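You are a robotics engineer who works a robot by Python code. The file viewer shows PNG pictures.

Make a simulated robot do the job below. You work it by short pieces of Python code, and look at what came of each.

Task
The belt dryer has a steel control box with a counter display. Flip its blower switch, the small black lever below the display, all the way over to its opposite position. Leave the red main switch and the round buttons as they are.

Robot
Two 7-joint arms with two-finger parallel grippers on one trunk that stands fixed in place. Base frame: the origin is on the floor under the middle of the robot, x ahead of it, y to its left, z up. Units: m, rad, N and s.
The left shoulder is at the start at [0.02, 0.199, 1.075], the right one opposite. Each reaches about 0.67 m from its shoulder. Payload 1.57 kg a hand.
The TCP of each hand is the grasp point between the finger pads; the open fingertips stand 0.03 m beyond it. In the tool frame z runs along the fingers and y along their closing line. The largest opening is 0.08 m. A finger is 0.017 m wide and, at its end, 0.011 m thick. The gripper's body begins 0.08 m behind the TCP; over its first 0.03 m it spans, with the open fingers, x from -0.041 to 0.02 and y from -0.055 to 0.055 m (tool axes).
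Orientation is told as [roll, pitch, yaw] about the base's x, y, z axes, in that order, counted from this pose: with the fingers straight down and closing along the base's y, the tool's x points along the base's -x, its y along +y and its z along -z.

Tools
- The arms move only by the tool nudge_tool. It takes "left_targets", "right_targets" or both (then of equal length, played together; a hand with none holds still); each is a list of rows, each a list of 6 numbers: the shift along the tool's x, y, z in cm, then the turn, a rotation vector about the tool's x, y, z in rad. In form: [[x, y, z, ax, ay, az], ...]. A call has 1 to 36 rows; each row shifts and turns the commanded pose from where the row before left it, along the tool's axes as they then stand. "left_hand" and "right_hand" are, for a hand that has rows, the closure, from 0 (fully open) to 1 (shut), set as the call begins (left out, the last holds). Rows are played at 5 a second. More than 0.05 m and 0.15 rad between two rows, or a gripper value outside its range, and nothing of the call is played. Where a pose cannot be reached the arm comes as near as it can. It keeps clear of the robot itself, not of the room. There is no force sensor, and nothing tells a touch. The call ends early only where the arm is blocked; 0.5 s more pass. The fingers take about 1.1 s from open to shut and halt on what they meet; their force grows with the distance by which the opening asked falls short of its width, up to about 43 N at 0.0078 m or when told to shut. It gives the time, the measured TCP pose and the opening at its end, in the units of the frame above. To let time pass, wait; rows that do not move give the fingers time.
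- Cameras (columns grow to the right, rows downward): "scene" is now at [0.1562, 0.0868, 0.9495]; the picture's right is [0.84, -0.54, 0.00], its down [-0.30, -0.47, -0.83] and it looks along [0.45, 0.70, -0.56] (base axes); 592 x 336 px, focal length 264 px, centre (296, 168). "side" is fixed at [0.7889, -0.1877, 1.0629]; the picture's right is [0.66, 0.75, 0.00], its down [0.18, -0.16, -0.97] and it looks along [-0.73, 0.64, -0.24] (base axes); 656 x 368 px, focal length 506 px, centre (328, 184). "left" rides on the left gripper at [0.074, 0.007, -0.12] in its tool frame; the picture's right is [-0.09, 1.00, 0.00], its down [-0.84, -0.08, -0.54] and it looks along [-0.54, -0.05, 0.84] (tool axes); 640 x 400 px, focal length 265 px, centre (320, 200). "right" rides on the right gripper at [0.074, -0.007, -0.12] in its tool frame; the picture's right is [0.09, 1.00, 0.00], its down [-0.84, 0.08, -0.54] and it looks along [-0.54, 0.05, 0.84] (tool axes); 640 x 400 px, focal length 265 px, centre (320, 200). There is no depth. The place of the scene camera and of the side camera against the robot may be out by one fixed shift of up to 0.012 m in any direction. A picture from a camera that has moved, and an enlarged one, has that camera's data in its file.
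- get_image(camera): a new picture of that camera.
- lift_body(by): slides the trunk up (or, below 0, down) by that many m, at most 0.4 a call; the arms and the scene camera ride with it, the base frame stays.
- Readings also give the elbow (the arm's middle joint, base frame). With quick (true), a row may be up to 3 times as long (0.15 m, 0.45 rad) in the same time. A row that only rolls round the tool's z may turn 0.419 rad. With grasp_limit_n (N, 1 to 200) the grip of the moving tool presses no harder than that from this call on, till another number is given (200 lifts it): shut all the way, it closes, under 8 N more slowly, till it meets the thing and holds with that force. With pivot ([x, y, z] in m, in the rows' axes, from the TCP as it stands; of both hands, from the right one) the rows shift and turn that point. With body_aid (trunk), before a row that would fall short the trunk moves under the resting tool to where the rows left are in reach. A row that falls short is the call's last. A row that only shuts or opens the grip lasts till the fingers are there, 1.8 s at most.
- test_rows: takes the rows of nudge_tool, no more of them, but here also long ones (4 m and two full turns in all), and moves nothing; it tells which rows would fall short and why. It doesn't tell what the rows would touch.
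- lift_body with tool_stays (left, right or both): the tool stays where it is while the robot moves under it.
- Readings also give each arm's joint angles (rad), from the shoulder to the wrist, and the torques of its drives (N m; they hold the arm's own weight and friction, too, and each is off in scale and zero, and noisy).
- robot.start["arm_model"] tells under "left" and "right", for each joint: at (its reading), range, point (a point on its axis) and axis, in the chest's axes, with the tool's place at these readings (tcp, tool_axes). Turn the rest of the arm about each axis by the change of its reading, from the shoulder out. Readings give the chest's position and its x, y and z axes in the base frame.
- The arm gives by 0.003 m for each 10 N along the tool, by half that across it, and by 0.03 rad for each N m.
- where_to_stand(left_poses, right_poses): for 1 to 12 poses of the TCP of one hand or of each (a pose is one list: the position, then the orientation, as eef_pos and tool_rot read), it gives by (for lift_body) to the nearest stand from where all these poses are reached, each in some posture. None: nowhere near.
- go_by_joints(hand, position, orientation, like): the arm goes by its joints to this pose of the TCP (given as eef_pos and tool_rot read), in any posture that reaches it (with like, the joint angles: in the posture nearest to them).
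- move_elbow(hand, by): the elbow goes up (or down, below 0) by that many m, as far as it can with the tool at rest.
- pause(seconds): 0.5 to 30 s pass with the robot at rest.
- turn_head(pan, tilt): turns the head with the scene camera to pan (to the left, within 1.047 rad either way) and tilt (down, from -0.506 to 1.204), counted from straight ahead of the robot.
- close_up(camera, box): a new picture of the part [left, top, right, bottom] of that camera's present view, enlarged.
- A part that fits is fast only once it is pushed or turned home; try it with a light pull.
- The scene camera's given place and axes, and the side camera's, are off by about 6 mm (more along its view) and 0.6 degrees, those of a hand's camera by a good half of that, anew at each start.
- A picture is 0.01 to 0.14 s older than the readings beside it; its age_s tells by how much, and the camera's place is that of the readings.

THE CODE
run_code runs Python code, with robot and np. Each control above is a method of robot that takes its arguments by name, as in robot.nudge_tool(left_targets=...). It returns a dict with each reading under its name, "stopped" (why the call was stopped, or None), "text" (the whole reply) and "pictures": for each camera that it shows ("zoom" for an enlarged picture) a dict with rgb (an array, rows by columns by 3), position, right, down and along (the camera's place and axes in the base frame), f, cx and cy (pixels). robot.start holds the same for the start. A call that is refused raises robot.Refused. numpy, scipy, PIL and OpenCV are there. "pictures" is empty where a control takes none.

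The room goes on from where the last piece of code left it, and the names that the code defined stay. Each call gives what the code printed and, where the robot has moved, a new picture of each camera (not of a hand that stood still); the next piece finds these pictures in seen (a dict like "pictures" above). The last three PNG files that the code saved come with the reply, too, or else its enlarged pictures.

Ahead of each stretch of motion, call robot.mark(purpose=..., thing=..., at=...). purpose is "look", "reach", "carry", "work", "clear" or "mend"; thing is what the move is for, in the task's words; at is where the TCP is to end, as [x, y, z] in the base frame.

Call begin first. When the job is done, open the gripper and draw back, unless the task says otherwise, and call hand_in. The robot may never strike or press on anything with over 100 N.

Request:
begin()

```text
The code runs in /workdir/runs/start0.
clock: 0.0
left_eef_pos: [0.2997, 0.3971, 0.924]
left_tool_rot: [-0.001, 0.0, 0.0]
left_gripper_width: 0.08
left_joint angles: [1.016, 1.318, -0.651, 1.667, 1.466, -1.958, 0.267]
left_joint torques: [5.81, 3.36, 3.98, 0.37, -0.02, -0.1, 0.07]
left_elbow: [0.0928, 0.4258, 1.0508]
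right_eef_pos: [0.2926, 0.0425, 0.9153]
right_tool_rot: [-0.001, 0.001, 0.0]
right_gripper_width: 0.0799
right_joint angles: [1.485, -0.019, -1.271, 1.543, -1.669, 1.868, -1.607]
right_joint torques: [7.95, -0.85, 4.02, 1.7, 0.02, 0.04, -0.15]
right_elbow: [0.2576, -0.1679, 1.0622]
trunk travel left (down, up): [-0.45, 0.79]
chest position: [-0.0004, 0.0008, 1.075]
chest axes: [[1.0, 0.0002, 0.0], [-0.0002, 1.0, 0.0], [0.0, 0.0, 1.0]]
head pan, tilt: [0.995, 0.59]
at 0 s; pictures: scene, right, left, side
```

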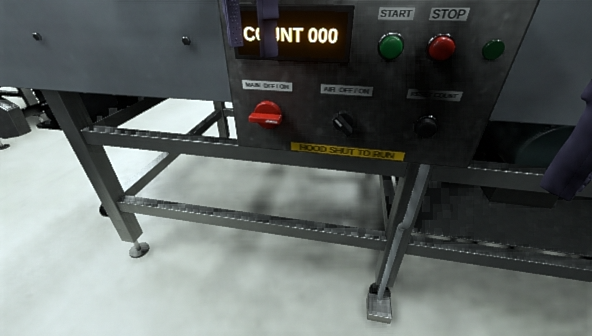

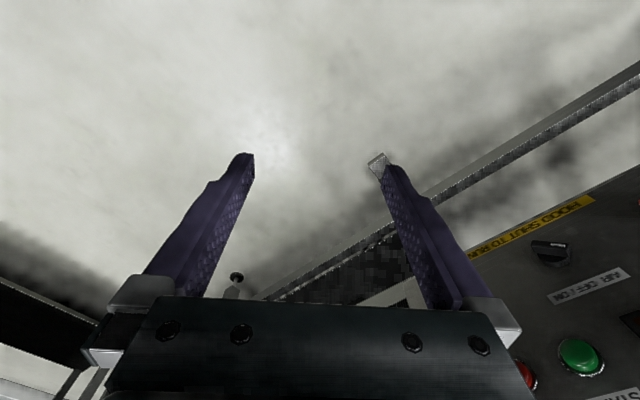

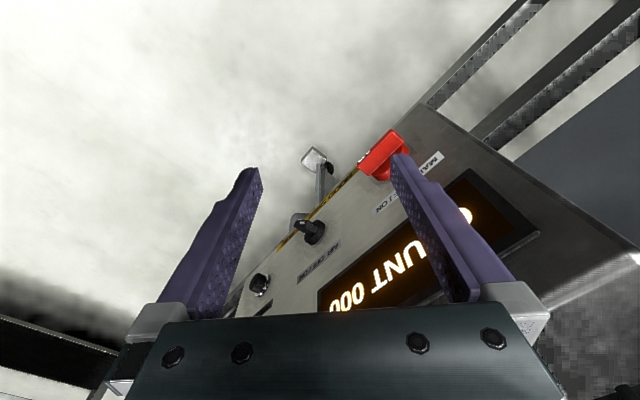

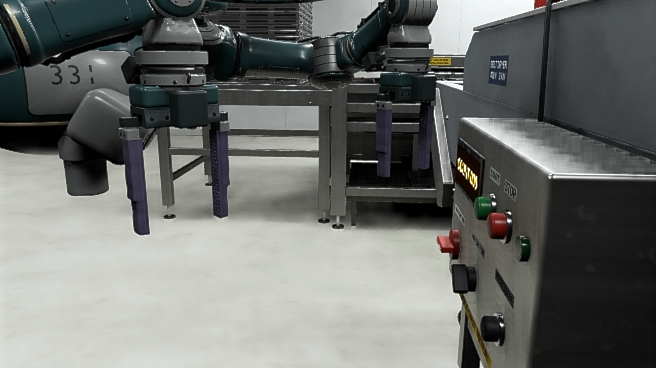

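```python
from PIL import Image
print(robot.start.keys())
for k,v in robot.start['pictures'].items():
    print(k, {a:(np.round(b,4).tolist() if a!='rgb' else b.shape) for a,b in v.items()})
print(robot.start['arm_model'])
z1=robot.close_up(camera='scene', box=[300,75,400,145])
z2=robot.close_up(camera='side', box=[420,220,520,320])
z3=robot.close_up(camera='left', box=[265,190,365,270])
for i,z in enumerate([z1,z2,z3]):
    p=z['pictures']['zoom']
    print({a:(np.round(b,4).tolist() if a!='rgb' else b.shape) for a,b in p.items()})
```

```text
dict_keys(['stopped', 'text', 'clock', 'left_eef_pos', 'left_tool_rot', 'left_gripper_width', 'left_joint angles', 'left_joint torques', 'left_elbow', 'right_eef_pos', 'right_tool_rot', 'right_gripper_width', 'right_joint angles', 'right_joint torques', 'right_elbow', 'trunk travel left (down, up)', 'chest position', 'chest axes', 'head pan, tilt', 'pictures', 'arm_model'])
scene {'position': [0.1562, 0.0868, 0.9495], 'right': [0.8385, -0.5449, 0.0], 'down': [-0.3034, -0.4669, -0.8306], 'along': [0.4526, 0.6965, -0.5568], 'f': 264.2, 'cx': 296.0, 'cy': 168.0, 'age_s': 0.099, 'rgb': (336, 592, 3)}
right {'position': [0.2186, 0.0352, 1.0349], 'right': [-0.0931, 0.9956, 0.0001], 'down': [0.8362, 0.0781, 0.5428], 'along': [0.5405, 0.0507, -0.8398], 'f': 264.6, 'cx': 320.0, 'cy': 200.0, 'age_s': 0.077, 'rgb': (400, 640, 3)}
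left {'position': [0.2266, 0.4027, 1.0444], 'right': [0.0908, 0.9959, -0.0015], 'down': [0.8368, -0.0755, 0.5423], 'along': [0.54, -0.0504, -0.8402], 'f': 264.6, 'cx': 320.0, 'cy': 200.0, 'age_s': 0.094, 'rgb': (400, 640, 3)}
side {'position': [0.7889, -0.1877, 1.0629], 'right': [0.6567, 0.7541, 0.0], 'down': [0.1826, -0.159, -0.9703], 'along': [-0.7317, 0.6372, -0.2421], 'f': 505.5, 'cx': 328.0, 'cy': 184.0, 'age_s': 0.098, 'rgb': (368, 656, 3)}
{'left': {'at': [1.01491, 1.31703, -0.65101, 1.66679, 1.46643, -1.95756, 0.26756], 'range': [[-1.15192, 2.96706], [-0.40143, 2.56563], [-2.56563, 2.56563], [0.03491, 2.51327], [-2.86234, 2.86234], [-2.00713, 2.00713], [-3.00197, 3.00197]], 'point': [[0.02, 0.1378, 0.0], [0.02, 0.1989, 0.0], [0.0353, 0.2684, -0.0095], [0.0951, 0.4265, -0.0221], [0.1661, 0.4341, 0.002], [0.3002, 0.3974, 0.0587], [0.3002, 0.3974, 0.0037]], 'axis': [[0.0, -1.0, 0.0], [0.5276, 0.0, 0.8495], [-0.2133, -0.968, 0.1325], [0.3343, -0.1997, -0.921], [-0.8933, 0.2443, -0.3773], [-0.2639, -0.9646, 0.0003], [0.0001, 0.0002, 1.0]], 'slides': [False, False, False, False, False, False, False], 'tcp': [0.3002, 0.3974, -0.1513], 'tool_axes': [[-1.0, -0.0005, 0.0001], [-0.0005, 1.0, -0.0002], [-0.0001, -0.0002, -1.0]]}, 'right': {'at': [1.48528, -0.01902, -1.27095, 1.5427, -1.66906, 1.86803, -1.60745], 'range': [[-1.15192, 2.96706], [-0.40143, 2.56563], [-2.56563, 2.56563], [0.03491, 2.51327], [-2.86234, 2.86234], [-2.00713, 2.00713], [-3.00197, 3.00197]], 'point': [[0.02, -0.1378, 0.0], [0.02, -0.1989, 0.0], [0.0915, -0.1976, -0.0061], [0.2585, -0.1694, -0.0127], [0.287, -0.1021, 0.0056], [0.2923, 0.0414, 0.0497], [0.2923, 0.0414, -0.0053]], 'axis': [[0.0, -1.0, 0.0], [-0.0853, 0.0, -0.9964], [0.9962, 0.0191, -0.0853], [0.0871, -0.2954, 0.9514], [0.0351, 0.9554, 0.2934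], [-0.9993, 0.0367, -0.0002], [0.0002, 0.0006, -1.0]], 'slides': [False, False, False, False, False, False, False], 'tcp': [0.2923, 0.0415, -0.1603], 'tool_axes': [[-1.0, 0.0001, -0.0002], [0.0001, 1.0, 0.0006], [0.0002, 0.0006, -1.0]]}}
{'position': [0.1562, 0.0868, 0.9495], 'right': [0.8385, -0.5449, 0.0], 'down': [-0.3034, -0.4669, -0.8306], 'along': [0.4526, 0.6965, -0.5568], 'f': 1268.2, 'cx': 36.8, 'cy': 446.4, 'age_s': 0.099, 'rgb': (336, 592, 3)}
{'position': [0.7889, -0.1877, 1.0629], 'right': [0.6567, 0.7541, 0.0], 'down': [0.1826, -0.159, -0.9703], 'along': [-0.7317, 0.6372, -0.2421], 'f': 1860.4, 'cx': -194.6, 'cy': -132.5, 'age_s': 0.098, 'rgb': (368, 656, 3)}
{'position': [0.2266, 0.4027, 1.0444], 'right': [0.0908, 0.9959, -0.0015], 'down': [0.8368, -0.0755, 0.5423], 'along': [0.54, -0.0504, -0.8402], 'f': 1323.2, 'cx': 345.0, 'cy': 50.0, 'age_s': 0.094, 'rgb': (400, 640, 3)}
at 0 s; pictures: 002_zoom.png, 003_zoom.png, 004_zoom.png
```

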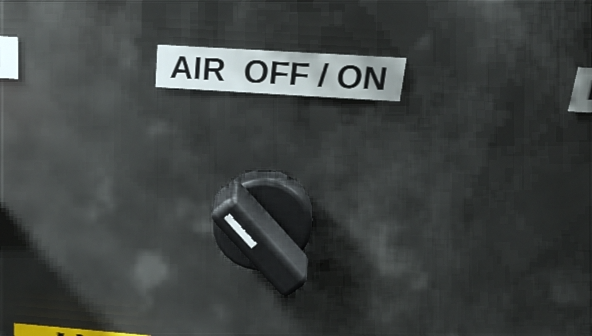

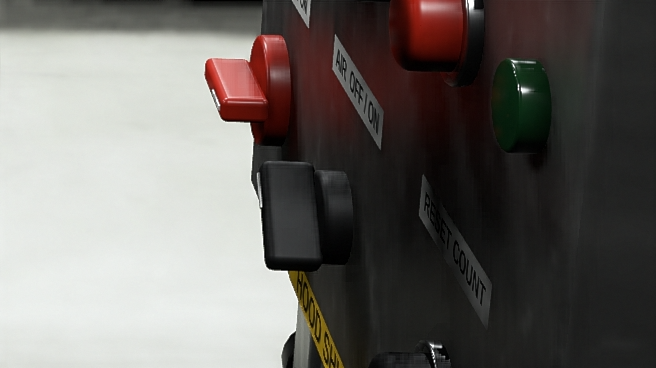

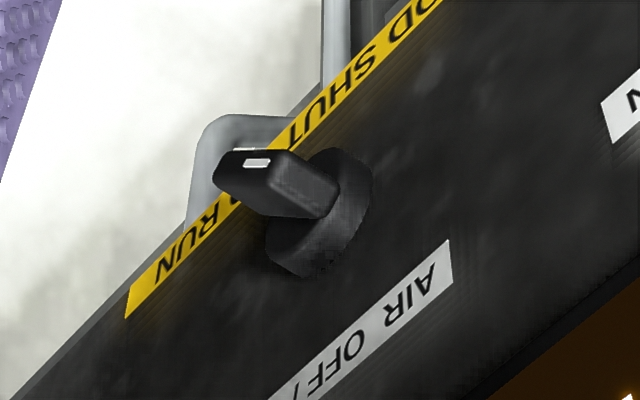

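```python
Z={}
Z['scene']=robot.close_up(camera='scene', box=[318,100,374,145])['pictures']['zoom']
Z['right']=robot.close_up(camera='right', box=[505,215,605,285])['pictures']['zoom']
Z['panel']=robot.close_up(camera='scene', box=[215,0,525,175])['pictures']['zoom']
Z['side']=z2['pictures']['zoom']; Z['left']=z3['pictures']['zoom']; Z['scene1']=z1['pictures']['zoom']
for k,p in Z.items():
    print(k,{a:(np.round(b,4).tolist() if a!='rgb' else b.shape) for a,b in p.items()})
```

```text
scene {'position': [0.1562, 0.0868, 0.9495], 'right': [0.8385, -0.5449, 0.0], 'down': [-0.3034, -0.4669, -0.8306], 'along': [0.4526, 0.6965, -0.5568], 'f': 1972.7, 'cx': -77.3, 'cy': 507.7, 'age_s': 0.099, 'rgb': (336, 592, 3)}
right {'position': [0.2186, 0.0352, 1.0349], 'right': [-0.0931, 0.9956, 0.0001], 'down': [0.8362, 0.0781, 0.5428], 'along': [0.5405, 0.0507, -0.8398], 'f': 1512.2, 'cx': -1022.9, 'cy': -85.7, 'age_s': 0.077, 'rgb': (400, 640, 3)}
panel {'position': [0.1562, 0.0868, 0.9495], 'right': [0.8385, -0.5449, 0.0], 'down': [-0.3034, -0.4669, -0.8306], 'along': [0.4526, 0.6965, -0.5568], 'f': 504.5, 'cx': 154.7, 'cy': 320.8, 'age_s': 0.099, 'rgb': (336, 592, 3)}
side {'position': [0.7889, -0.1877, 1.0629], 'right': [0.6567, 0.7541, 0.0], 'down': [0.1826, -0.159, -0.9703], 'along': [-0.7317, 0.6372, -0.2421], 'f': 1860.4, 'cx': -194.6, 'cy': -132.5, 'age_s': 0.098, 'rgb': (368, 656, 3)}
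left {'position': [0.2266, 0.4027, 1.0444], 'right': [0.0908, 0.9959, -0.0015], 'down': [0.8368, -0.0755, 0.5423], 'along': [0.54, -0.0504, -0.8402], 'f': 1323.2, 'cx': 345.0, 'cy': 50.0, 'age_s': 0.094, 'rgb': (400, 640, 3)}
scene1 {'position': [0.1562, 0.0868, 0.9495], 'right': [0.8385, -0.5449, 0.0], 'down': [-0.3034, -0.4669, -0.8306], 'along': [0.4526, 0.6965, -0.5568], 'f': 1268.2, 'cx': 36.8, 'cy': 446.4, 'age_s': 0.099, 'rgb': (336, 592, 3)}
at 0 s; pictures: 005_zoom.png, 006_zoom.png, 007_zoom.png
```

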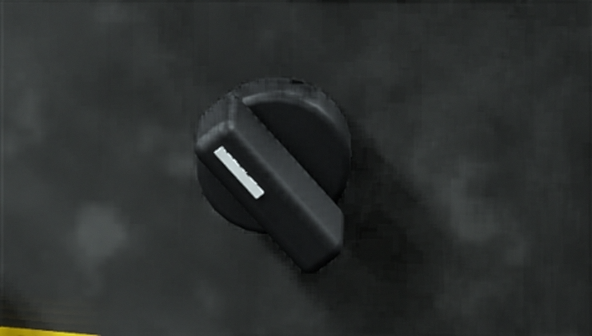

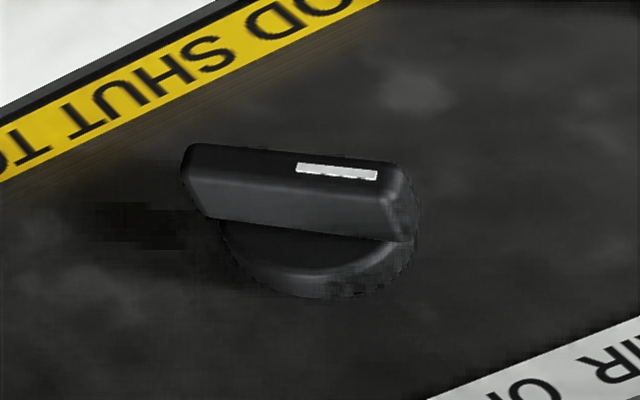

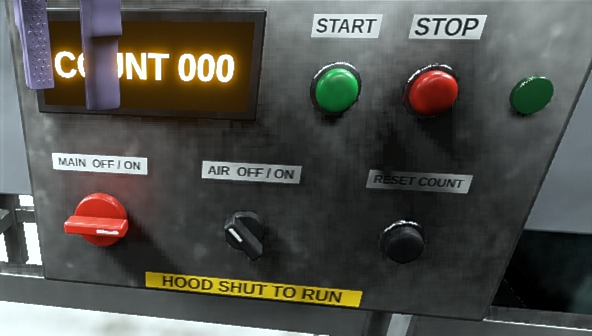

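```python
def ray(p,u,v):
    d=np.array(p['along'])+np.array(p['right'])*(u-p['cx'])/p['f']+np.array(p['down'])*(v-p['cy'])/p['f']
    return np.array(p['position']),d/np.linalg.norm(d)
def tri(obs):
    A=np.zeros((3,3));b=np.zeros(3);R=[]
    for p,u,v in obs:
        o,d=ray(p,u,v);M=np.eye(3)-np.outer(d,d);A+=M;b+=M@o;R.append((o,M))
    x=np.linalg.solve(A,b)
    return x,[round(float(np.linalg.norm(M@(x-o))),4) for o,M in R]
def proj(p,x):
    d=np.array(x)-np.array(p['position']);z=d@np.array(p['along'])
    return np.array([p['cx']+p['f']*(d@np.array(p['right']))/z,p['cy']+p['f']*(d@np.array(p['down']))/z])
np.set_printoptions(precision=4,suppress=True)
S=robot.start['pictures']
print('mark tip',tri([(Z['scene'],219,150),(Z['right'],377,176),(Z['side'],259,173),(Z['left'],256,166)]))
print('mark in',tri([(Z['scene'],260,195),(Z['right'],296,168),(Z['side'],262,207),(Z['left'],257,159)]))
print('AIR TL',tri([(Z['scene1'],157,44),(Z['side'],333,35),(Z['left'],453,283)]))
print('AIR BL',tri([(Z['scene1'],156,87),(Z['side'],334,73),(Z['left'],449,239)]))
print('AIR TR',tri([(Z['scene1'],407,58),(Z['side'],383,111)]))
print('AIR BR',tri([(Z['scene1'],401,101),(Z['side'],382,150)]))
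print('RESET TL',tri([(Z['panel'],370,170),(Z['side'],422,175)]))
print('RESET BR',tri([(Z['panel'],468,194),(Z['side'],488,326)]))
Z['l2']=robot.close_up(camera='left', box=[230,130,470,320])['pictures']['zoom']
Z['r2']=robot.close_up(camera='right', box=[450,170,640,320])['pictures']['zoom']
Z['s2']=robot.close_up(camera='side', box=[400,110,600,368])['pictures']['zoom']
```

```text
mark tip (array([0.4158, 0.3638, 0.7876]), [0.0066, 0.0021, 0.0032, 0.006])
mark in (array([0.4231, 0.3599, 0.7767]), [0.0053, 0.0038, 0.0045, 0.0055])
AIR TL (array([0.4154, 0.4076, 0.832 ]), [0.0044, 0.0037, 0.0068])
AIR BL (array([0.4166, 0.4079, 0.8172]), [0.0045, 0.0038, 0.0065])
AIR TR (array([0.4679, 0.3546, 0.829 ]), [0.0013, 0.0013])
AIR BR (array([0.4687, 0.3548, 0.815 ]), [0.0015, 0.0015])
RESET TL (array([0.5045, 0.3192, 0.8283]), [0.0022, 0.0022])
RESET BR (array([0.5575, 0.2676, 0.8147]), [0.002, 0.002])
at 0 s; pictures: 008_zoom.png, 009_zoom.png, 010_zoom.png
```

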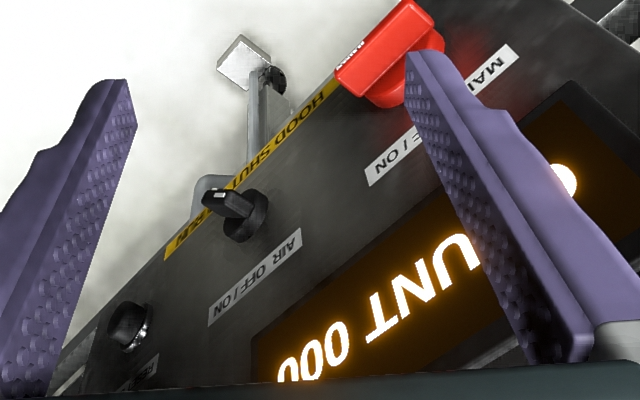

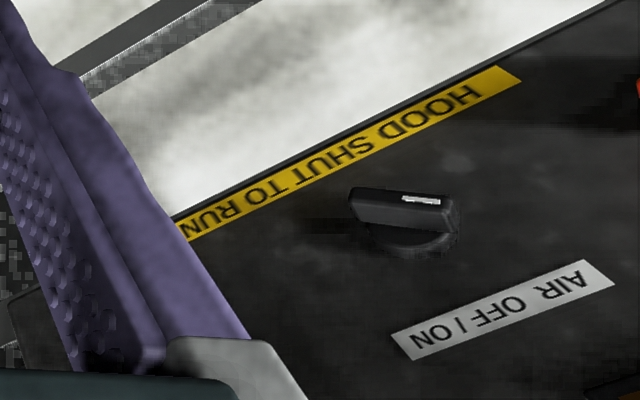

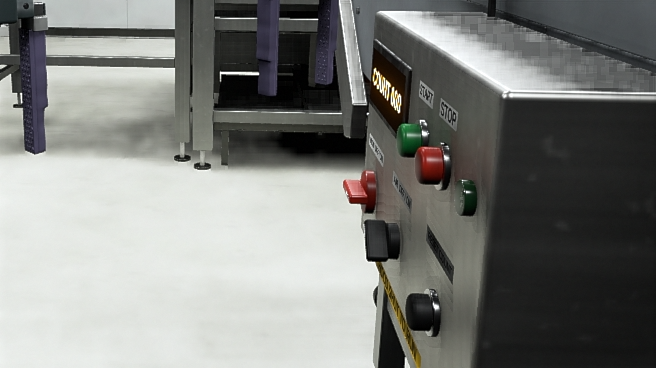

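```python
from scipy.optimize import least_squares
from scipy.spatial.transform import Rotation as Rot
cam_of={'scene':'scene','scene1':'scene','panel':'scene','side':'side','s2':'side','left':'left','l2':'left','right':'right','r2':'right'}
obs={
'aTL':[('scene1',157,44),('side',333,35),('left',453,283),('r2',615,284),('l2',302,246)],
'aBL':[('scene1',156,87),('side',334,73),('left',449,239),('r2',584,259),('l2',300,227)],
'aTR':[('scene1',407,58),('side',383,111),('r2',412,360),('l2',208,327)],
'aBR':[('scene1',401,101),('side',382,150),('r2',390,335),('l2',210,306)],
'yTL':[('panel',146,271),('r2',522,82)],
'yBL':[('panel',146,286),('r2',498,66)],
'rTL':[('panel',370,170),('side',422,175)],
'rBR':[('panel',468,194),('side',488,326)],
'mTR':[('panel',147,158),('l2',369,187)],
'mBR':[('panel',147,175),('l2',364,169)],
'mTL':[('panel',52,153),('l2',519,57)],
'mBL':[('panel',53,170),('l2',505,43)],
'tip':[('scene',219,150),('right',377,176),('side',259,173),('left',256,166)],
'in':[('scene',260,195),('right',296,168),('side',262,207),('left',257,159)],
}
onplane=[k for k in obs if k not in('tip','in')]
names=list(obs);cams=['scene','side','left','right']
X0=np.array([tri([(Z[c],u,v) for c,u,v in obs[k]])[0] for k in names])
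def adj(p,c6):
    R=Rot.from_rotvec(c6[3:]).as_matrix();q=dict(p)
    q['position']=np.array(p['position'])+c6[:3]
    for a in('right','down','along'):q[a]=R@np.array(p[a])
    return q
sig={'scene':(0.008,0.008),'side':(0.008,0.008),'left':(0.0025,0.005),'right':(0.0025,0.005)}
def res(x):
    C=x[:24].reshape(4,6);th,d=x[24:26];X=x[26:].reshape(-1,3);r=[]
    n=np.array([np.cos(th),np.sin(th),0])
    for i,c in enumerate(cams):
        r+=list(C[i,:3]/sig[c][0])+list(C[i,3:]/sig[c][1])
    for k,P in zip(names,X):
        for c,u,v in obs[k]:
            r+=list((proj(adj(Z[c],C[cams.index(cam_of[c])]),P)-[u,v])/1.5)
        if k in onplane:r.append((P@n-d)/0.0003)
    return np.array(r)
x0=np.r_[np.zeros(24),np.pi/4,0.582,X0.ravel()]
sol=least_squares(res,x0,loss='soft_l1',x_scale=0.01)
x=sol.x;C=x[:24].reshape(4,6);th,dpl=x[24:26];X=dict(zip(names,x[26:].reshape(-1,3)))
print(C,np.degrees(th),dpl,sol.cost,np.abs(res(x)).max())
n=np.array([np.cos(th),np.sin(th),0]);rt=np.array([np.sin(th),-np.cos(th),0]);up=np.array([0,0,1.])
for k,P in X.items():print(k,P,'r,up,out',round(P@rt,4),round(P[2],4),round(dpl-P@n,4))
ZA={k:adj(Z[k],C[cams.index(cam_of[k])]) for k in Z}
def onpl(p,u,v,h):
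    o,d=ray(p,u,v);t=(dpl-h-o@n)/(d@n);P=o+t*d;return np.array([P@rt,P[2],h])
```

```text
[[ 0.0025 -0.0092  0.0053  0.0017  0.0011 -0.0016]
 [ 0.0066 -0.0004  0.0026  0.0021  0.0017  0.0006]
 [-0.0016 -0.0006 -0.0015 -0.0012  0.0014 -0.0024]
 [ 0.0006  0.0014  0.0006  0.0014 -0.0015  0.0001]] 45.25817696502075 0.5840829021500753 20.985961379144243 5.385731458679857
aTL [0.4197 0.4063 0.8335] r,up,out 0.0121 0.8335 0.0001
aBL [0.42   0.4063 0.8191] r,up,out 0.0123 0.8191 -0.0002
aTR [0.4761 0.3503 0.8336] r,up,out 0.0916 0.8336 0.0001
aBR [0.4764 0.3503 0.8196] r,up,out 0.0918 0.8196 -0.0001
yTL [0.385  0.4407 0.7255] r,up,out -0.0367 0.7255 0.0
yBL [0.3847 0.4411 0.7098] r,up,out -0.0372 0.7098 -0.0
rTL [0.5129 0.314  0.8327] r,up,out 0.1433 0.8327 0.0
rBR [0.5658 0.2616 0.8197] r,up,out 0.2178 0.8197 -0.0
mTR [0.3865 0.4393 0.8329] r,up,out -0.0348 0.8329 0.0
mBR [0.3864 0.4394 0.8184] r,up,out -0.0348 0.8184 0.0
mTL [0.3262 0.499  0.8324] r,up,out -0.1196 0.8324 -0.0
mBL [0.3262 0.499  0.8175] r,up,out -0.1196 0.8175 0.0
tip [0.4181 0.3634 0.7891] r,up,out 0.0412 0.7891 0.0317
in [0.4258 0.3583 0.7785] r,up,out 0.0502 0.7785 0.0299
at 0 s; pictures: none, as the robot has not moved
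```

```python
import cv2
print('top face scene',[onpl(ZA['scene'],u,v,0.030) for u,v in [(196,151),(228,125),(338,248),(305,272)]])
print('top face right',[onpl(ZA['right'],u,v,0.030) for u,v in [(392,163),(384,195),(184,174),(192,145)]])
for h in(0.029,0.031,0.033):
  print('mark',h,[onpl(ZA[c],u,v,h) for c,u,v in obs['tip']+obs['in']])
def W(r,z,h): return rt*r+up*z+n*(dpl-h)
def draw(k,rc,zc,ang,R=0.016,hb=0.010,ht=0.031,l1=0.018,l2=0.024,w=0.0055):
    im=np.ascontiguousarray(np.clip((Z[k]['rgb']/255.)**0.6*255,0,255).astype(np.uint8))
    im=cv2.resize(im,None,fx=2,fy=2,interpolation=cv2.INTER_CUBIC)
    def pl(P,col):cv2.polylines(im,[np.array([proj(ZA[k],q)*2 for q in P]).round().astype(np.int32)],True,col,1)
    for h in(0,hb):pl([W(rc+R*np.cos(a),zc+R*np.sin(a),h) for a in np.linspace(0,6.283,40)],(0,255,0))
    e=np.array([np.sin(ang),np.cos(ang)]);f=np.array([e[1],-e[0]])
    for h in(hb,ht):pl([W(*(np.array([rc,zc])+a*e+b*f),h) for a,b in[(l1,w),(l1,-w),(-l2,-w),(-l2,w)]],(255,0,0))
    return im
for k in('scene','right','side'):
    Image.fromarray(draw(k,0.052,0.7765,np.radians(-42))).save(f'ov_{k}.png')
```

```text
top face scene [array([0.0363, 0.7875, 0.03  ]), array([0.0424, 0.7938, 0.03  ]), array([0.0677, 0.7682, 0.03  ]), array([0.0614, 0.7619, 0.03  ])]
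top face right [array([0.0366, 0.7868, 0.03  ]), array([0.0425, 0.7928, 0.03  ]), array([0.0684, 0.7682, 0.03  ]), array([0.0627, 0.7621, 0.03  ])]
mark 0.029 [array([0.041 , 0.7877, 0.029 ]), array([0.0404, 0.7875, 0.029 ]), array([0.0321, 0.7849, 0.029 ]), array([0.0481, 0.7812, 0.029 ]), array([0.0503, 0.7783, 0.029 ]), array([0.0505, 0.7778, 0.029 ]), array([0.0419, 0.7754, 0.029 ]), array([0.048 , 0.7785, 0.029 ])]
mark 0.031 [array([0.041 , 0.7886, 0.031 ]), array([0.0409, 0.7888, 0.031 ]), array([0.0424, 0.7893, 0.031 ]), array([0.045 , 0.7859, 0.031 ]), array([0.0503, 0.7792, 0.031 ]), array([0.0509, 0.7792, 0.031 ]), array([0.0521, 0.7799, 0.031 ]), array([0.0449, 0.7832, 0.031 ])]
mark 0.033 [array([0.0411, 0.7894, 0.033 ]), array([0.0413, 0.7901, 0.033 ]), array([0.0528, 0.7936, 0.033 ]), array([0.0419, 0.7906, 0.033 ]), array([0.0504, 0.7802, 0.033 ]), array([0.0513, 0.7806, 0.033 ]), array([0.0623, 0.7844, 0.033 ]), array([0.0418, 0.788 , 0.033 ])]
at 0 s; pictures: ov_scene.png, ov_right.png, ov_side.png
```

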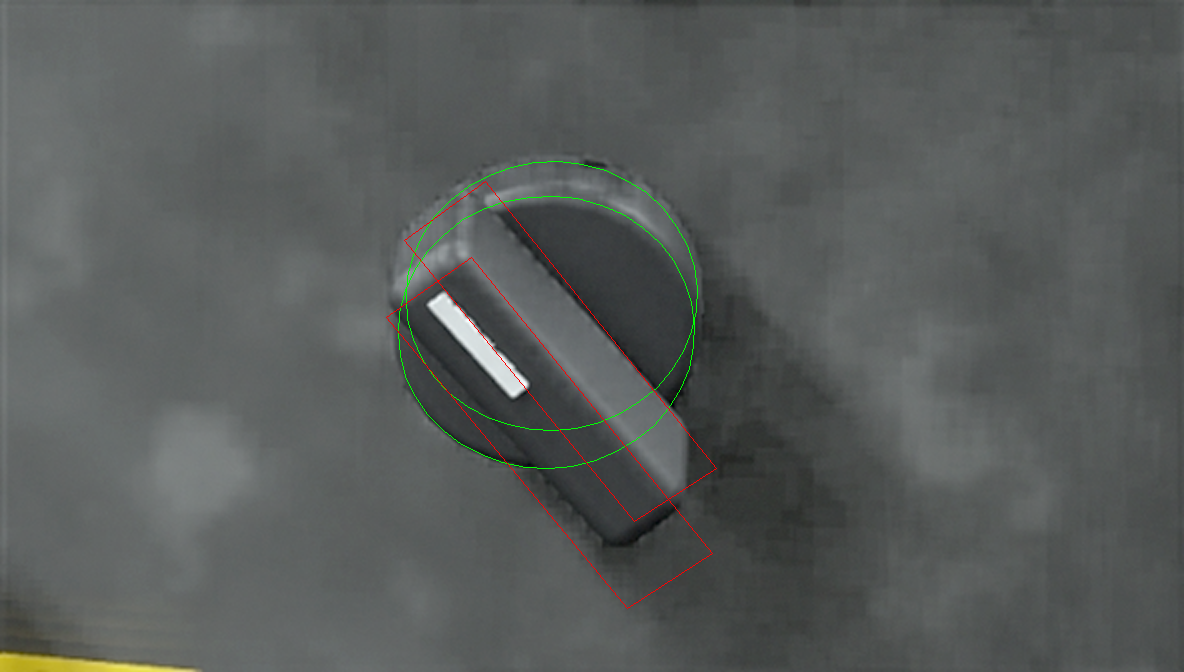

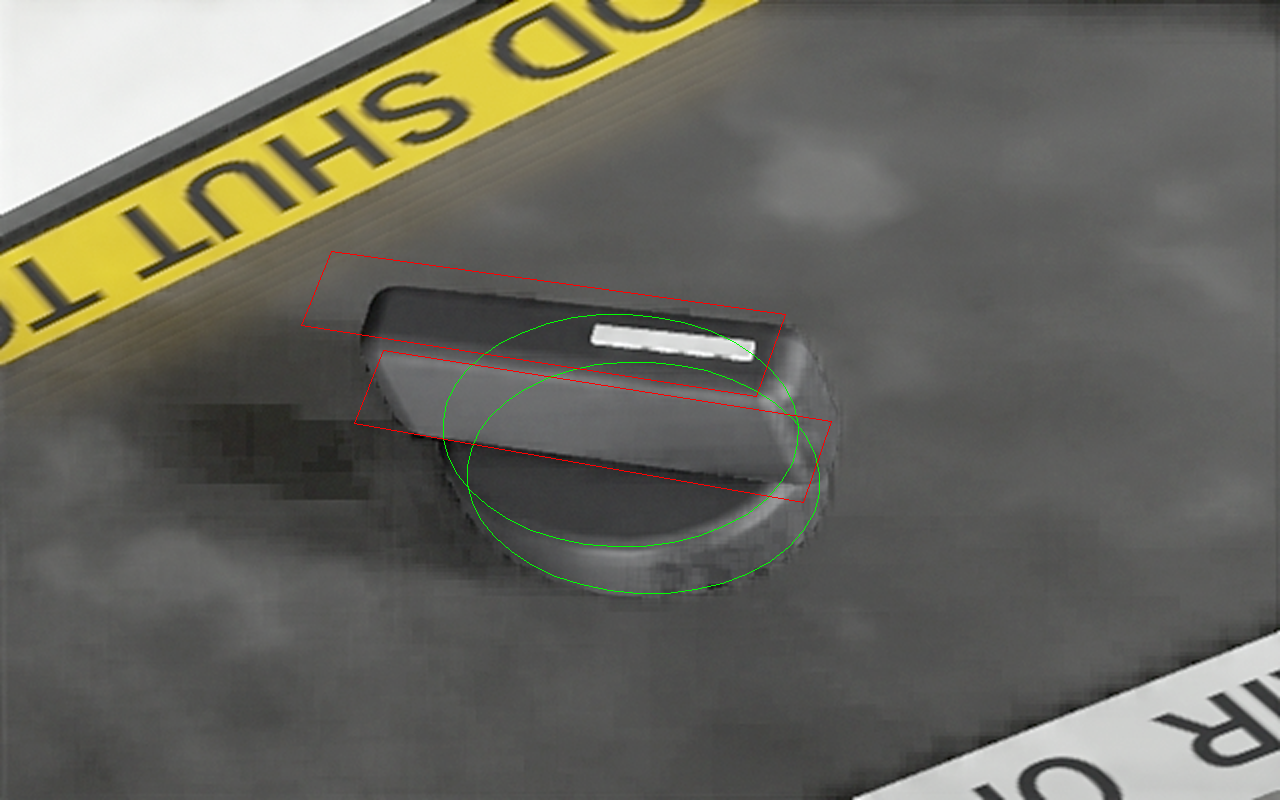

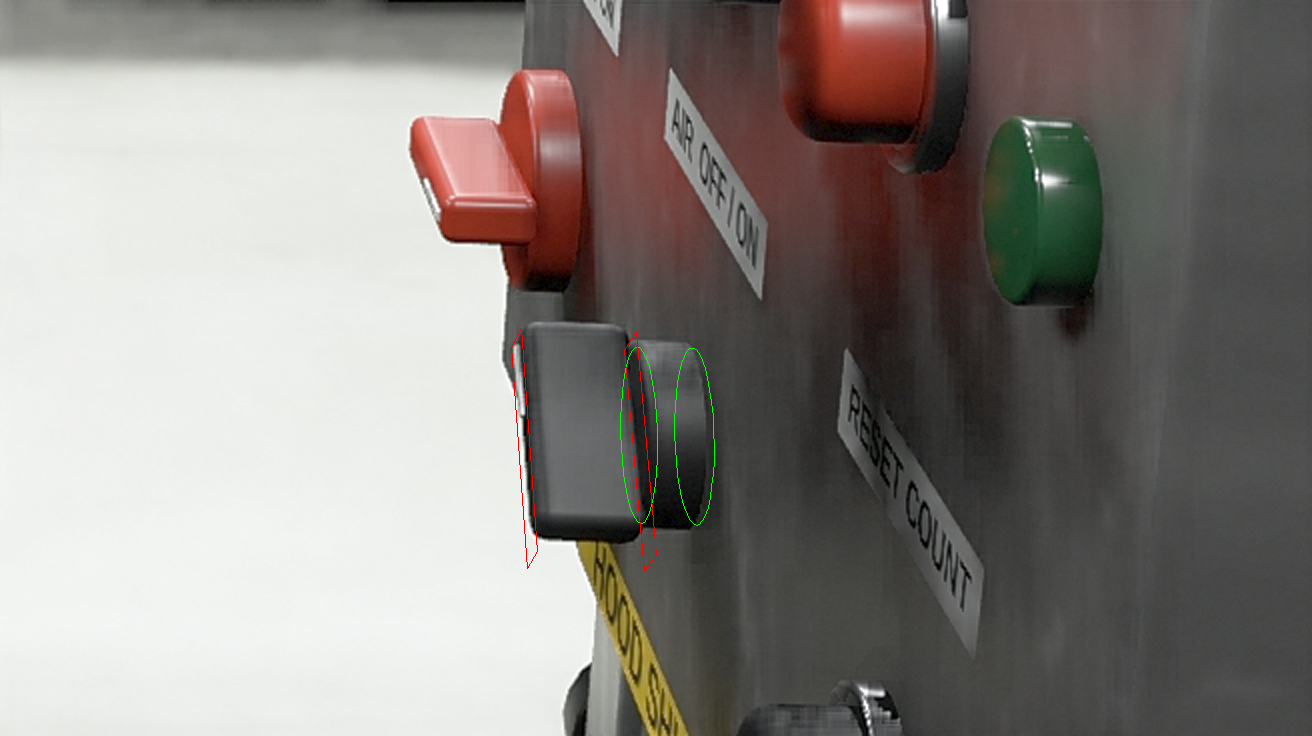

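```python
R0=np.diag([-1.,1,-1])
def Rof(rpy): return Rot.from_euler('xyz',rpy).as_matrix()@R0
def rpy_of(R): return Rot.from_matrix(R@R0.T).as_euler('xyz')
rc,zc=0.052,0.7775
def Rg(ang,s):
    e=s*(rt*np.sin(ang)+up*np.cos(ang));return np.column_stack([e,np.cross(n,e),n])
def rows_from(p,R,poses):
    rows=[]
    for q,Q in poses:
        rows.append(list(R.T@(q-p)*100)+list(Rot.from_matrix(R.T@Q).as_rotvec()));p,R=q,Q
    return [[float(a) for a in r] for r in rows]
def slerp(Ra,Rb,t): return Ra@Rot.from_rotvec(t*Rot.from_matrix(Ra.T@Rb).as_rotvec()).as_matrix()
p0=np.array(robot.start['left_eef_pos']);Rs=Rof(robot.start['left_tool_rot'])
for s in(-1,1):
    Ra=Rg(-np.pi/4,s)
    print('s',s,'turn',np.degrees(Rot.from_matrix(Rs.T@Ra).magnitude()),rpy_of(Ra))
    poses=[(W(rc,zc,0.10),Ra),(W(rc,zc,0.044),Ra),(W(rc,zc,0.044),Rg(0,s)),(W(rc,zc,0.044),Rg(np.radians(50),s)),(W(rc,zc,0.12),Rg(np.radians(50),s))]
    print(robot.test_rows(left_targets=rows_from(p0,Rs,poses))['text'])
    print(robot.where_to_stand(left_poses=[list(map(float,np.r_[q,rpy_of(Q)])) for q,Q in poses])['text'])
M=robot.start['arm_model']['left'];chest=np.array(robot.start['chest position'])
def fk(q):
    R=np.eye(3);t=np.zeros(3);pts=[]
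    for i in range(7):
        a=np.array(M['axis'][i]);a=a/np.linalg.norm(a);c=np.array(M['point'][i]);pts.append(R@c+t+chest)
        Ri=Rot.from_rotvec(a*(q[i]-M['at'][i])).as_matrix();t=R@(c-Ri@c)+t;R=R@Ri
    return R@np.array(M['tcp'])+t+chest,R@np.array(M['tool_axes']).T,pts
lo,hi=np.array(M['range']).T
def ik(p,R,q0,w=0.01):
    f=lambda q:(lambda a:np.r_[(a[0]-p)*10,Rot.from_matrix(a[1].T@R).as_rotvec()*2,w*(q-q0)])(fk(q))
    s=least_squares(f,np.clip(q0,lo+.02,hi-.02),bounds=(lo+.01,hi-.01));return s.x,np.linalg.norm(s.fun[:6])
for s in(-1,1):
    q=np.array(M['at']);Ra=Rg(-np.pi/4,s);print(s)
    for t in np.linspace(0,1,11)[1:]:
        q,e=ik(p0+(W(rc,zc,0.10)-p0)*t,slerp(Rs,Ra,t),q);print(round(t,1),q.round(2),round(e,3),fk(q)[2][3],fk(q)[2][5])
```

```text
s -1 turn 120.14928388235036 [-1.5708 -0.7854  2.3607]
every row is in reach
solution.py:74: UserWarning: Gimbal lock detected. Setting third angle to zero since it is not possible to uniquely determine all angles.
by: -0.1
s 1 turn 119.89787318945326 [ 1.5708  0.7854 -0.7809]
every row is in reach
by: -0.1
-1
0.1 [ 0.9   1.49 -0.69  1.87  1.51 -1.63  0.47] 0.0 [0.0607 0.4367 1.0682] [0.2718 0.386  1.1163]
0.2 [ 0.84  1.64 -0.8   2.05  1.45 -1.3   0.7 ] 0.0 [0.0343 0.4397 1.0864] [0.2455 0.3705 1.0926]
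0.3 [ 0.8   1.71 -0.92  2.21  1.2  -1.05  1.03] 0.0 [0.0209 0.4395 1.0958] [0.2223 0.3511 1.0633]
0.4 [ 0.77  1.71 -1.05  2.34  0.79 -0.96  1.47] 0.0 [0.0217 0.4398 1.0915] [0.2035 0.3281 1.029 ]
0.5 [ 0.69  1.62 -1.16  2.4   0.33 -1.05  1.89] 0.0 [0.0357 0.4398 1.072 ] [0.1903 0.3023 0.9907]
0.6 [ 0.59  1.45 -1.23  2.38 -0.05 -1.26  2.18] 0.0 [0.0561 0.4344 1.0362] [0.1836 0.2743 0.9493]
0.7 [ 0.5   1.25 -1.27  2.28 -0.33 -1.46  2.35] 0.0 [0.0746 0.4186 0.9915] [0.184  0.2449 0.906 ]
0.8 [ 0.46  1.03 -1.3   2.1  -0.55 -1.61  2.48] 0.0 [0.0893 0.3924 0.9487] [0.192  0.2152 0.8621]
0.9 [ 0.44  0.82 -1.32  1.86 -0.72 -1.72  2.62] 0.0 [0.1025 0.3577 0.9134] [0.2074 0.1859 0.8189]
1.0 [ 0.44  0.6  -1.31  1.54 -0.83 -1.79  2.79] 0.0 [0.1163 0.3147 0.887 ] [0.2299 0.1581 0.7775]
1
0.1 [ 1.02  1.26 -0.72  1.8   1.31 -1.98  0.28] 0.0 [0.1068 0.4219 1.0441] [0.3054 0.3526 1.1163]
0.2 [ 1.03  1.19 -0.84  1.91  1.14 -2.    0.28] 0.0 [0.1197 0.415  1.0355] [0.3069 0.3095 1.0927]
0.3 [ 1.1   1.14 -1.05  2.    0.98 -2.    0.29] 0.0 [0.1331 0.4077 1.0324] [0.3045 0.2695 1.0634]
0.4 [ 1.19  1.07 -1.31  2.05  0.82 -2.    0.32] 0.0 [0.1487 0.398  1.0309] [0.2985 0.2338 1.0292]
0.5 [ 1.28  0.99 -1.59  2.06  0.68 -2.    0.36] 0.0 [0.167  0.3847 1.0308] [0.2897 0.2036 0.9909]
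0.6 [ 1.36  0.87 -1.86  2.03  0.57 -2.    0.41] 0.0 [0.188  0.3659 1.0309] [0.2786 0.18   0.9495]
0.7 [ 1.4   0.72 -2.12  1.95  0.5  -2.    0.48] 0.0 [0.2096 0.34   1.0288] [0.2663 0.1634 0.9062]
0.8 [ 1.4   0.55 -2.33  1.85  0.46 -2.    0.54] 0.0 [0.2274 0.3082 1.0206] [0.2534 0.1543 0.8623]
0.9 [ 1.35  0.39 -2.51  1.71  0.43 -2.    0.56] 0.0 [0.2365 0.2759 1.0039] [0.241  0.1526 0.8189]
1.0 [ 1.22  0.33 -2.56  1.53  0.28 -2.    0.45] 0.046 [0.229  0.2627 0.9745] [0.2335 0.159  0.7778]
at 0 s; pictures: scene, side
```

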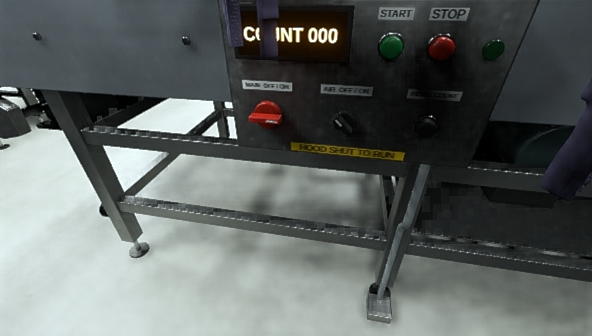

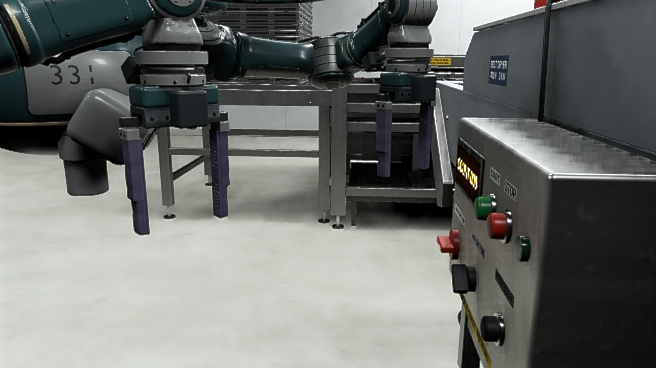

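```python
Ra=Rg(-np.pi/4,-1);pa=W(rc,zc,0.09)
N=19
def ease(N,k=3):
    v=np.minimum(1,np.minimum(np.arange(1,N+1),np.arange(N,0,-1))/k);return np.cumsum(v)/v.sum()
poses=[(p0+(pa-p0)*t-n*0.015*np.sin(np.pi*t),slerp(Rs,Ra,t)) for t in ease(N)]
rows=rows_from(p0,Rs,poses);A=np.array(rows)
print(np.linalg.norm(A[:,:3],axis=1).max(),np.linalg.norm(A[:,3:],axis=1).max())
pts=np.array([[a,b,0.03] for a in(-.009,.009) for b in(-.052,.052)]+[[a,b,-0.08] for a in(-.041,.02) for b in(-.06,.06)]+[[0.1,b,-0.11] for b in(-.04,.04)])
for q,Q in [(p0,Rs)]+poses:
    P=q+pts@Q.T;o=dpl-P@n;i=o.argmin();print(round(o[i],3),round(P[i]@rt,3),round(P[i,2],3),end=' | ')
print()
full=poses+[(W(rc,zc,h),Ra) for h in(0.07,0.055,0.044)]+[(W(rc,zc,0.044),Rg(np.radians(a),-1)) for a in(-30,-15,0,15,30,45,50)]+[(W(rc,zc,h),Rg(np.radians(45),-1)) for h in(0.08,0.12)]
print(robot.test_rows(left_targets=rows_from(p0,Rs,full))['text'])
```

```text
1.1419417026099423 0.12335297633296323
0.02 -0.08 1.004 | 0.023 -0.081 1.002 | 0.029 -0.084 0.999 | 0.04 -0.087 0.992 | 0.051 -0.09 0.985 | 0.059 -0.073 0.862 | 0.061 -0.067 0.854 | 0.063 -0.061 0.846 | 0.065 -0.055 0.838 | 0.066 -0.049 0.829 | 0.067 -0.043 0.821 | 0.068 -0.037 0.812 | 0.068 -0.031 0.803 | 0.067 -0.025 0.794 | 0.066 -0.018 0.785 | 0.065 -0.012 0.775 | 0.064 -0.005 0.766 | 0.062 0.002 0.757 | 0.061 0.007 0.75 | 0.06 0.082 0.821 | 
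every row is in reach
at 0 s; pictures: scene, side
```

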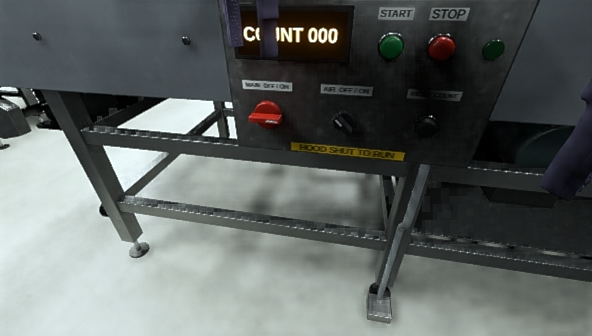

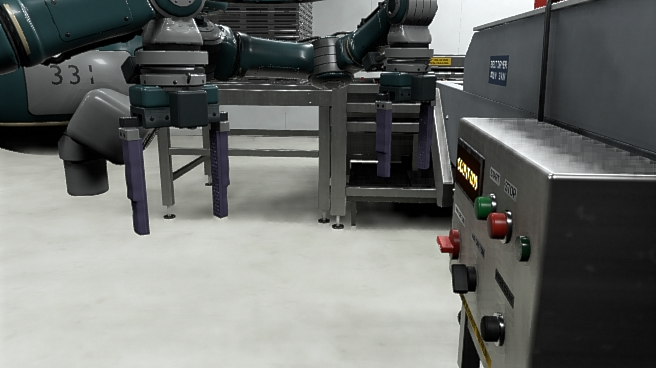

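```python
robot.mark(purpose='reach',thing='blower switch',at=[float(a) for a in pa])
r=robot.nudge_tool(left_targets=rows,left_hand=0.58)
print(r['text'])
pc=np.array(r['left_eef_pos']);Rc=Rof(r['left_tool_rot'])
print('err',pc-pa,np.degrees(Rot.from_matrix(Ra.T@Rc).as_rotvec()))
```

```text
clock: 4.3
left_eef_pos: [0.3843, 0.3148, 0.778]
left_tool_rot: [-1.578, -0.79, 2.365]
left_gripper_width: 0.0337
left_joint angles: [0.354, 0.581, -1.15, 1.508, -0.923, -1.686, 2.74]
left_joint torques: [5.52, 2.04, 2.54, 2.27, -0.8, -0.4, 0.04]
left_elbow: [0.1028, 0.3106, 0.879]
right_eef_pos: [0.2926, 0.0426, 0.9153]
right_tool_rot: [-0.001, 0.001, 0.0]
right_gripper_width: 0.0799
right_joint angles: [1.485, -0.019, -1.271, 1.543, -1.669, 1.868, -1.607]
right_joint torques: [7.82, -0.31, 3.88, 1.82, 0.04, 0.01, -0.16]
right_elbow: [0.2588, -0.1693, 1.0612]
left joints allow a turn about the tool's z of: [6.283, -0.349]
trunk travel left (down, up): [-0.45, 0.79]
chest position: [-0.0004, 0.0009, 1.0751]
chest axes: [[1.0, 0.0, 0.0], [0.0, 1.0, 0.0001], [0.0, -0.0001, 1.0]]
head pan, tilt: [0.995, 0.59]
err [-0.0004  0.0005  0.0005] [ 0.2381 -0.1728  0.2643]
at 4 s; pictures: scene, left, side
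```

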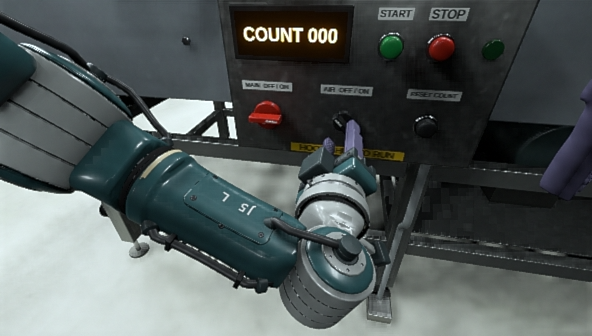

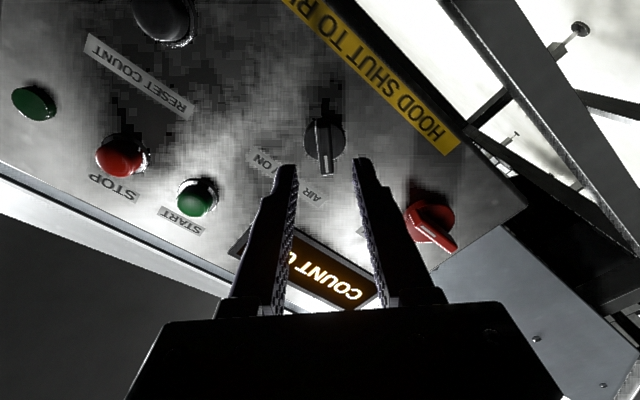

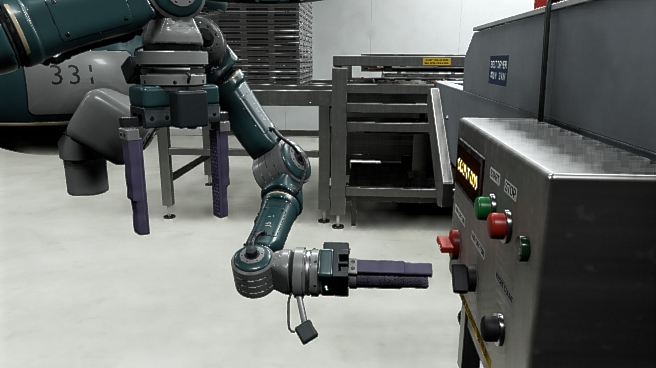

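```python
def fixleft(p,Rnow):
    # carry the fitted mount error of the left camera along with the tool
    c=C[2];return adj(p,np.r_[Rnow@Rs.T@c[:3],Rnow@Rs.T@c[3:]])
Z['l3']=robot.close_up(camera='left', box=[260,105,390,195])['pictures']['zoom'];ZA['l3']=fixleft(Z['l3'],Rc)
Z['s3']=robot.close_up(camera='side', box=[395,240,505,310])['pictures']['zoom'];ZA['s3']=adj(Z['s3'],C[1])
Z['c3']=robot.close_up(camera='scene', box=[305,100,385,160])['pictures']['zoom'];ZA['c3']=adj(Z['c3'],C[0])
def tips(im,k,p,R,w):
    for s in(-1,1):
        P=[p+R@np.array([a,s*(w/2+b),0.03]) for a,b in[(-.0085,0),(.0085,0),(.0085,.011),(-.0085,.011)]]
        cv2.polylines(im,[np.array([proj(ZA[k],q)*2 for q in P]).round().astype(np.int32)],True,(255,255,0),1)
    return im
for k in('l3','s3','c3'):
    Image.fromarray(tips(draw(k,rc,zc,-np.pi/4,R=0.0168,hb=0.011,ht=0.030,l1=0.019,l2=0.019,w=0.005),k,pc,Rc,0.0337)).save(f'ov_{k}.png')
```

```text
at 4 s; pictures: ov_l3.png, ov_s3.png, ov_c3.png
```

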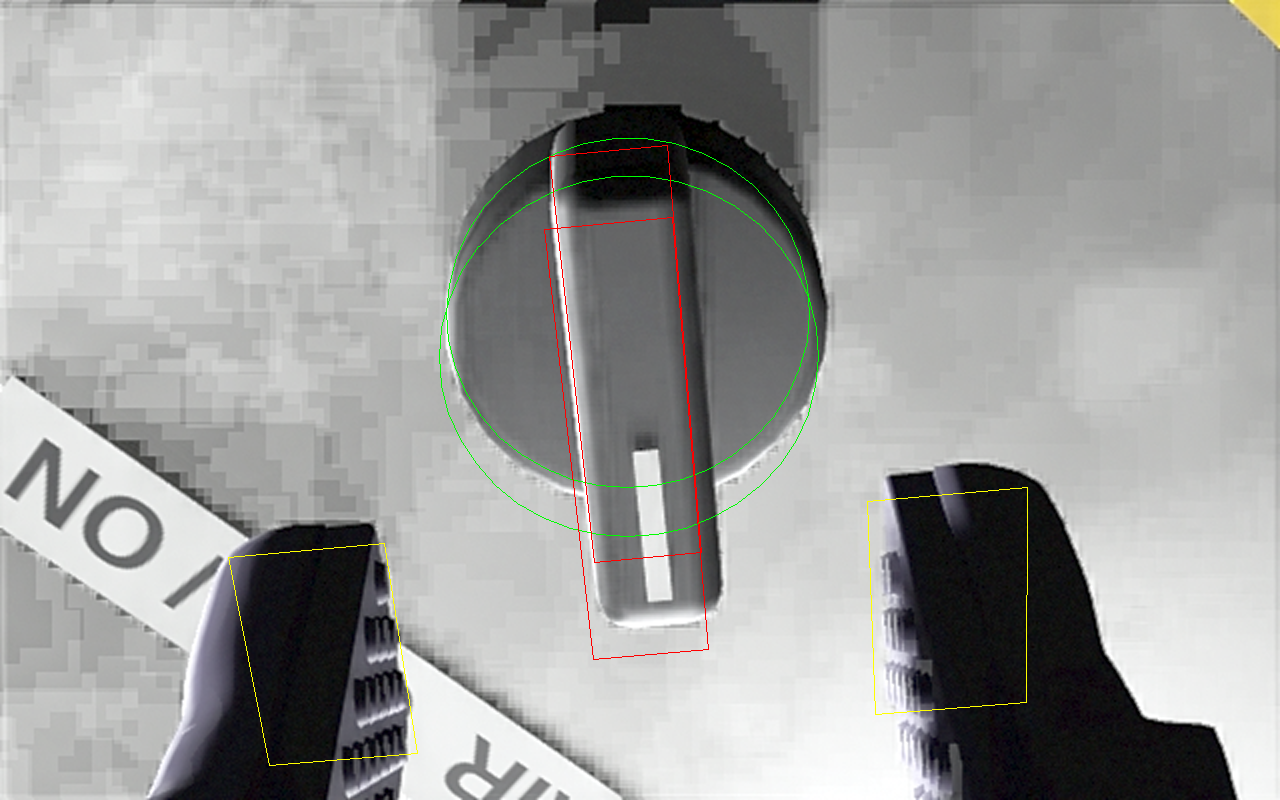

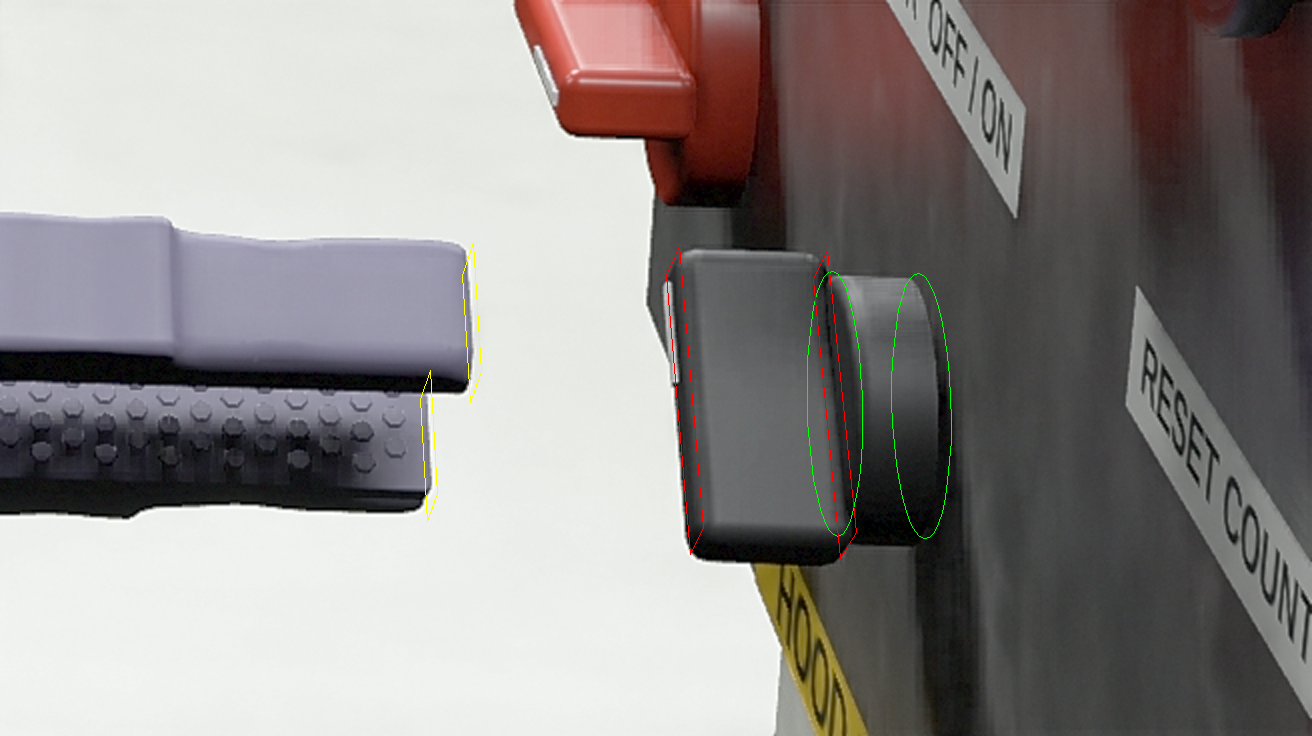

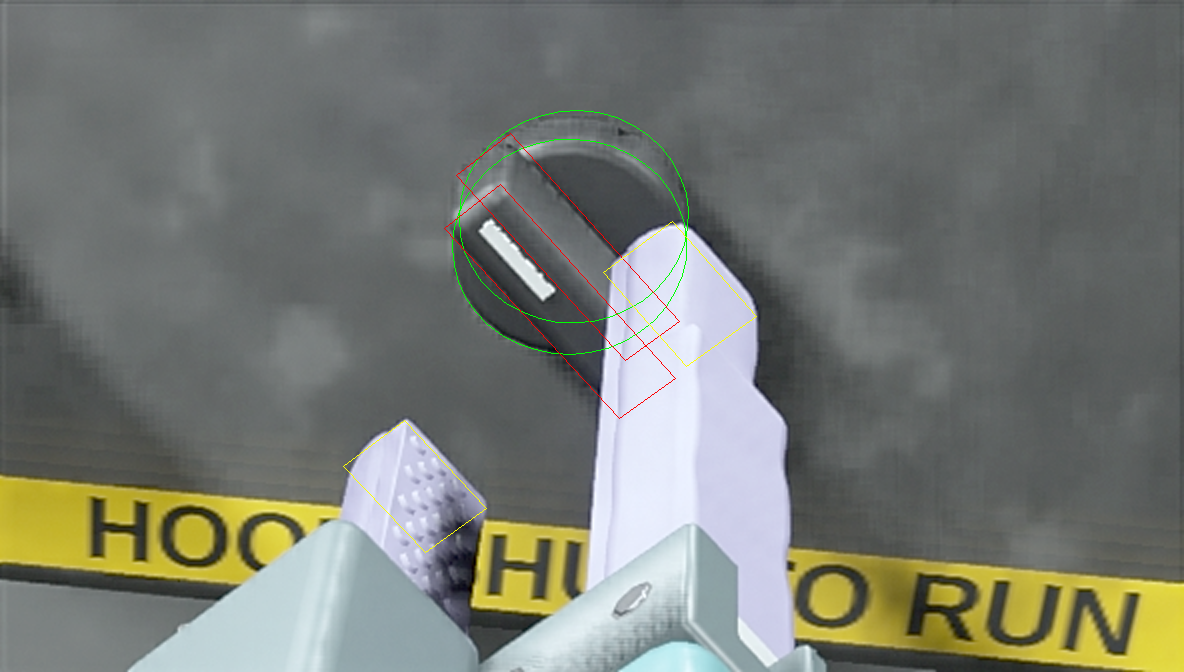

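```python
zc2=zc-0.0007
pg=W(rc,zc2,0.0445)
robot.mark(purpose='reach',thing='blower switch',at=[float(a) for a in pg])
r=robot.nudge_tool(left_targets=rows_from(pa,Ra,[(pa+(pg-pa)*t,Ra) for t in(0.25,0.55,0.8,0.94,1.0)]))
print(r['stopped'],r['left_eef_pos'],pg,r['left_joint torques'])
if r['stopped'] is None:
    r=robot.nudge_tool(left_targets=[[0,0,0,0,0,0]],left_hand=1.0,grasp_limit_n=30)
    print(r['text'])
    robot.close_up(camera='side', box=[410,240,510,310]);robot.close_up(camera='left', box=[260,120,390,210])
```

```text
None [0.4178, 0.348, 0.7768] [0.4168 0.3467 0.7768] [6.37, 2.49, 2.82, 1.95, -0.81, -0.42, 0.06]
clock: 7.5
left_eef_pos: [0.418, 0.348, 0.7763]
left_tool_rot: [-1.571, -0.788, 2.363]
left_gripper_width: 0.0111
left_joint angles: [0.415, 0.6, -1.101, 1.37, -0.874, -1.531, 2.791]
left_joint torques: [6.26, 2.42, 2.85, 1.95, -0.99, -0.49, 0.06]
left_elbow: [0.1147, 0.3162, 0.8873]
right_eef_pos: [0.2926, 0.0424, 0.9153]
right_tool_rot: [-0.001, 0.001, 0.0]
right_gripper_width: 0.0799
right_joint angles: [1.485, -0.019, -1.271, 1.543, -1.669, 1.868, -1.607]
right_joint torques: [7.83, -0.85, 3.86, 1.81, 0.02, 0.01, -0.15]
right_elbow: [0.2588, -0.1693, 1.0612]
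left joints allow a turn about the tool's z of: [6.283, -0.349]
trunk travel left (down, up): [-0.45, 0.79]
chest position: [-0.0004, 0.0008, 1.0752]
chest axes: [[1.0, 0.0, 0.0], [0.0, 1.0, 0.0], [0.0, 0.0, 1.0]]
head pan, tilt: [0.995, 0.59]
at 8 s; pictures: scene, left, side, 025_zoom.png, 026_zoom.png
```

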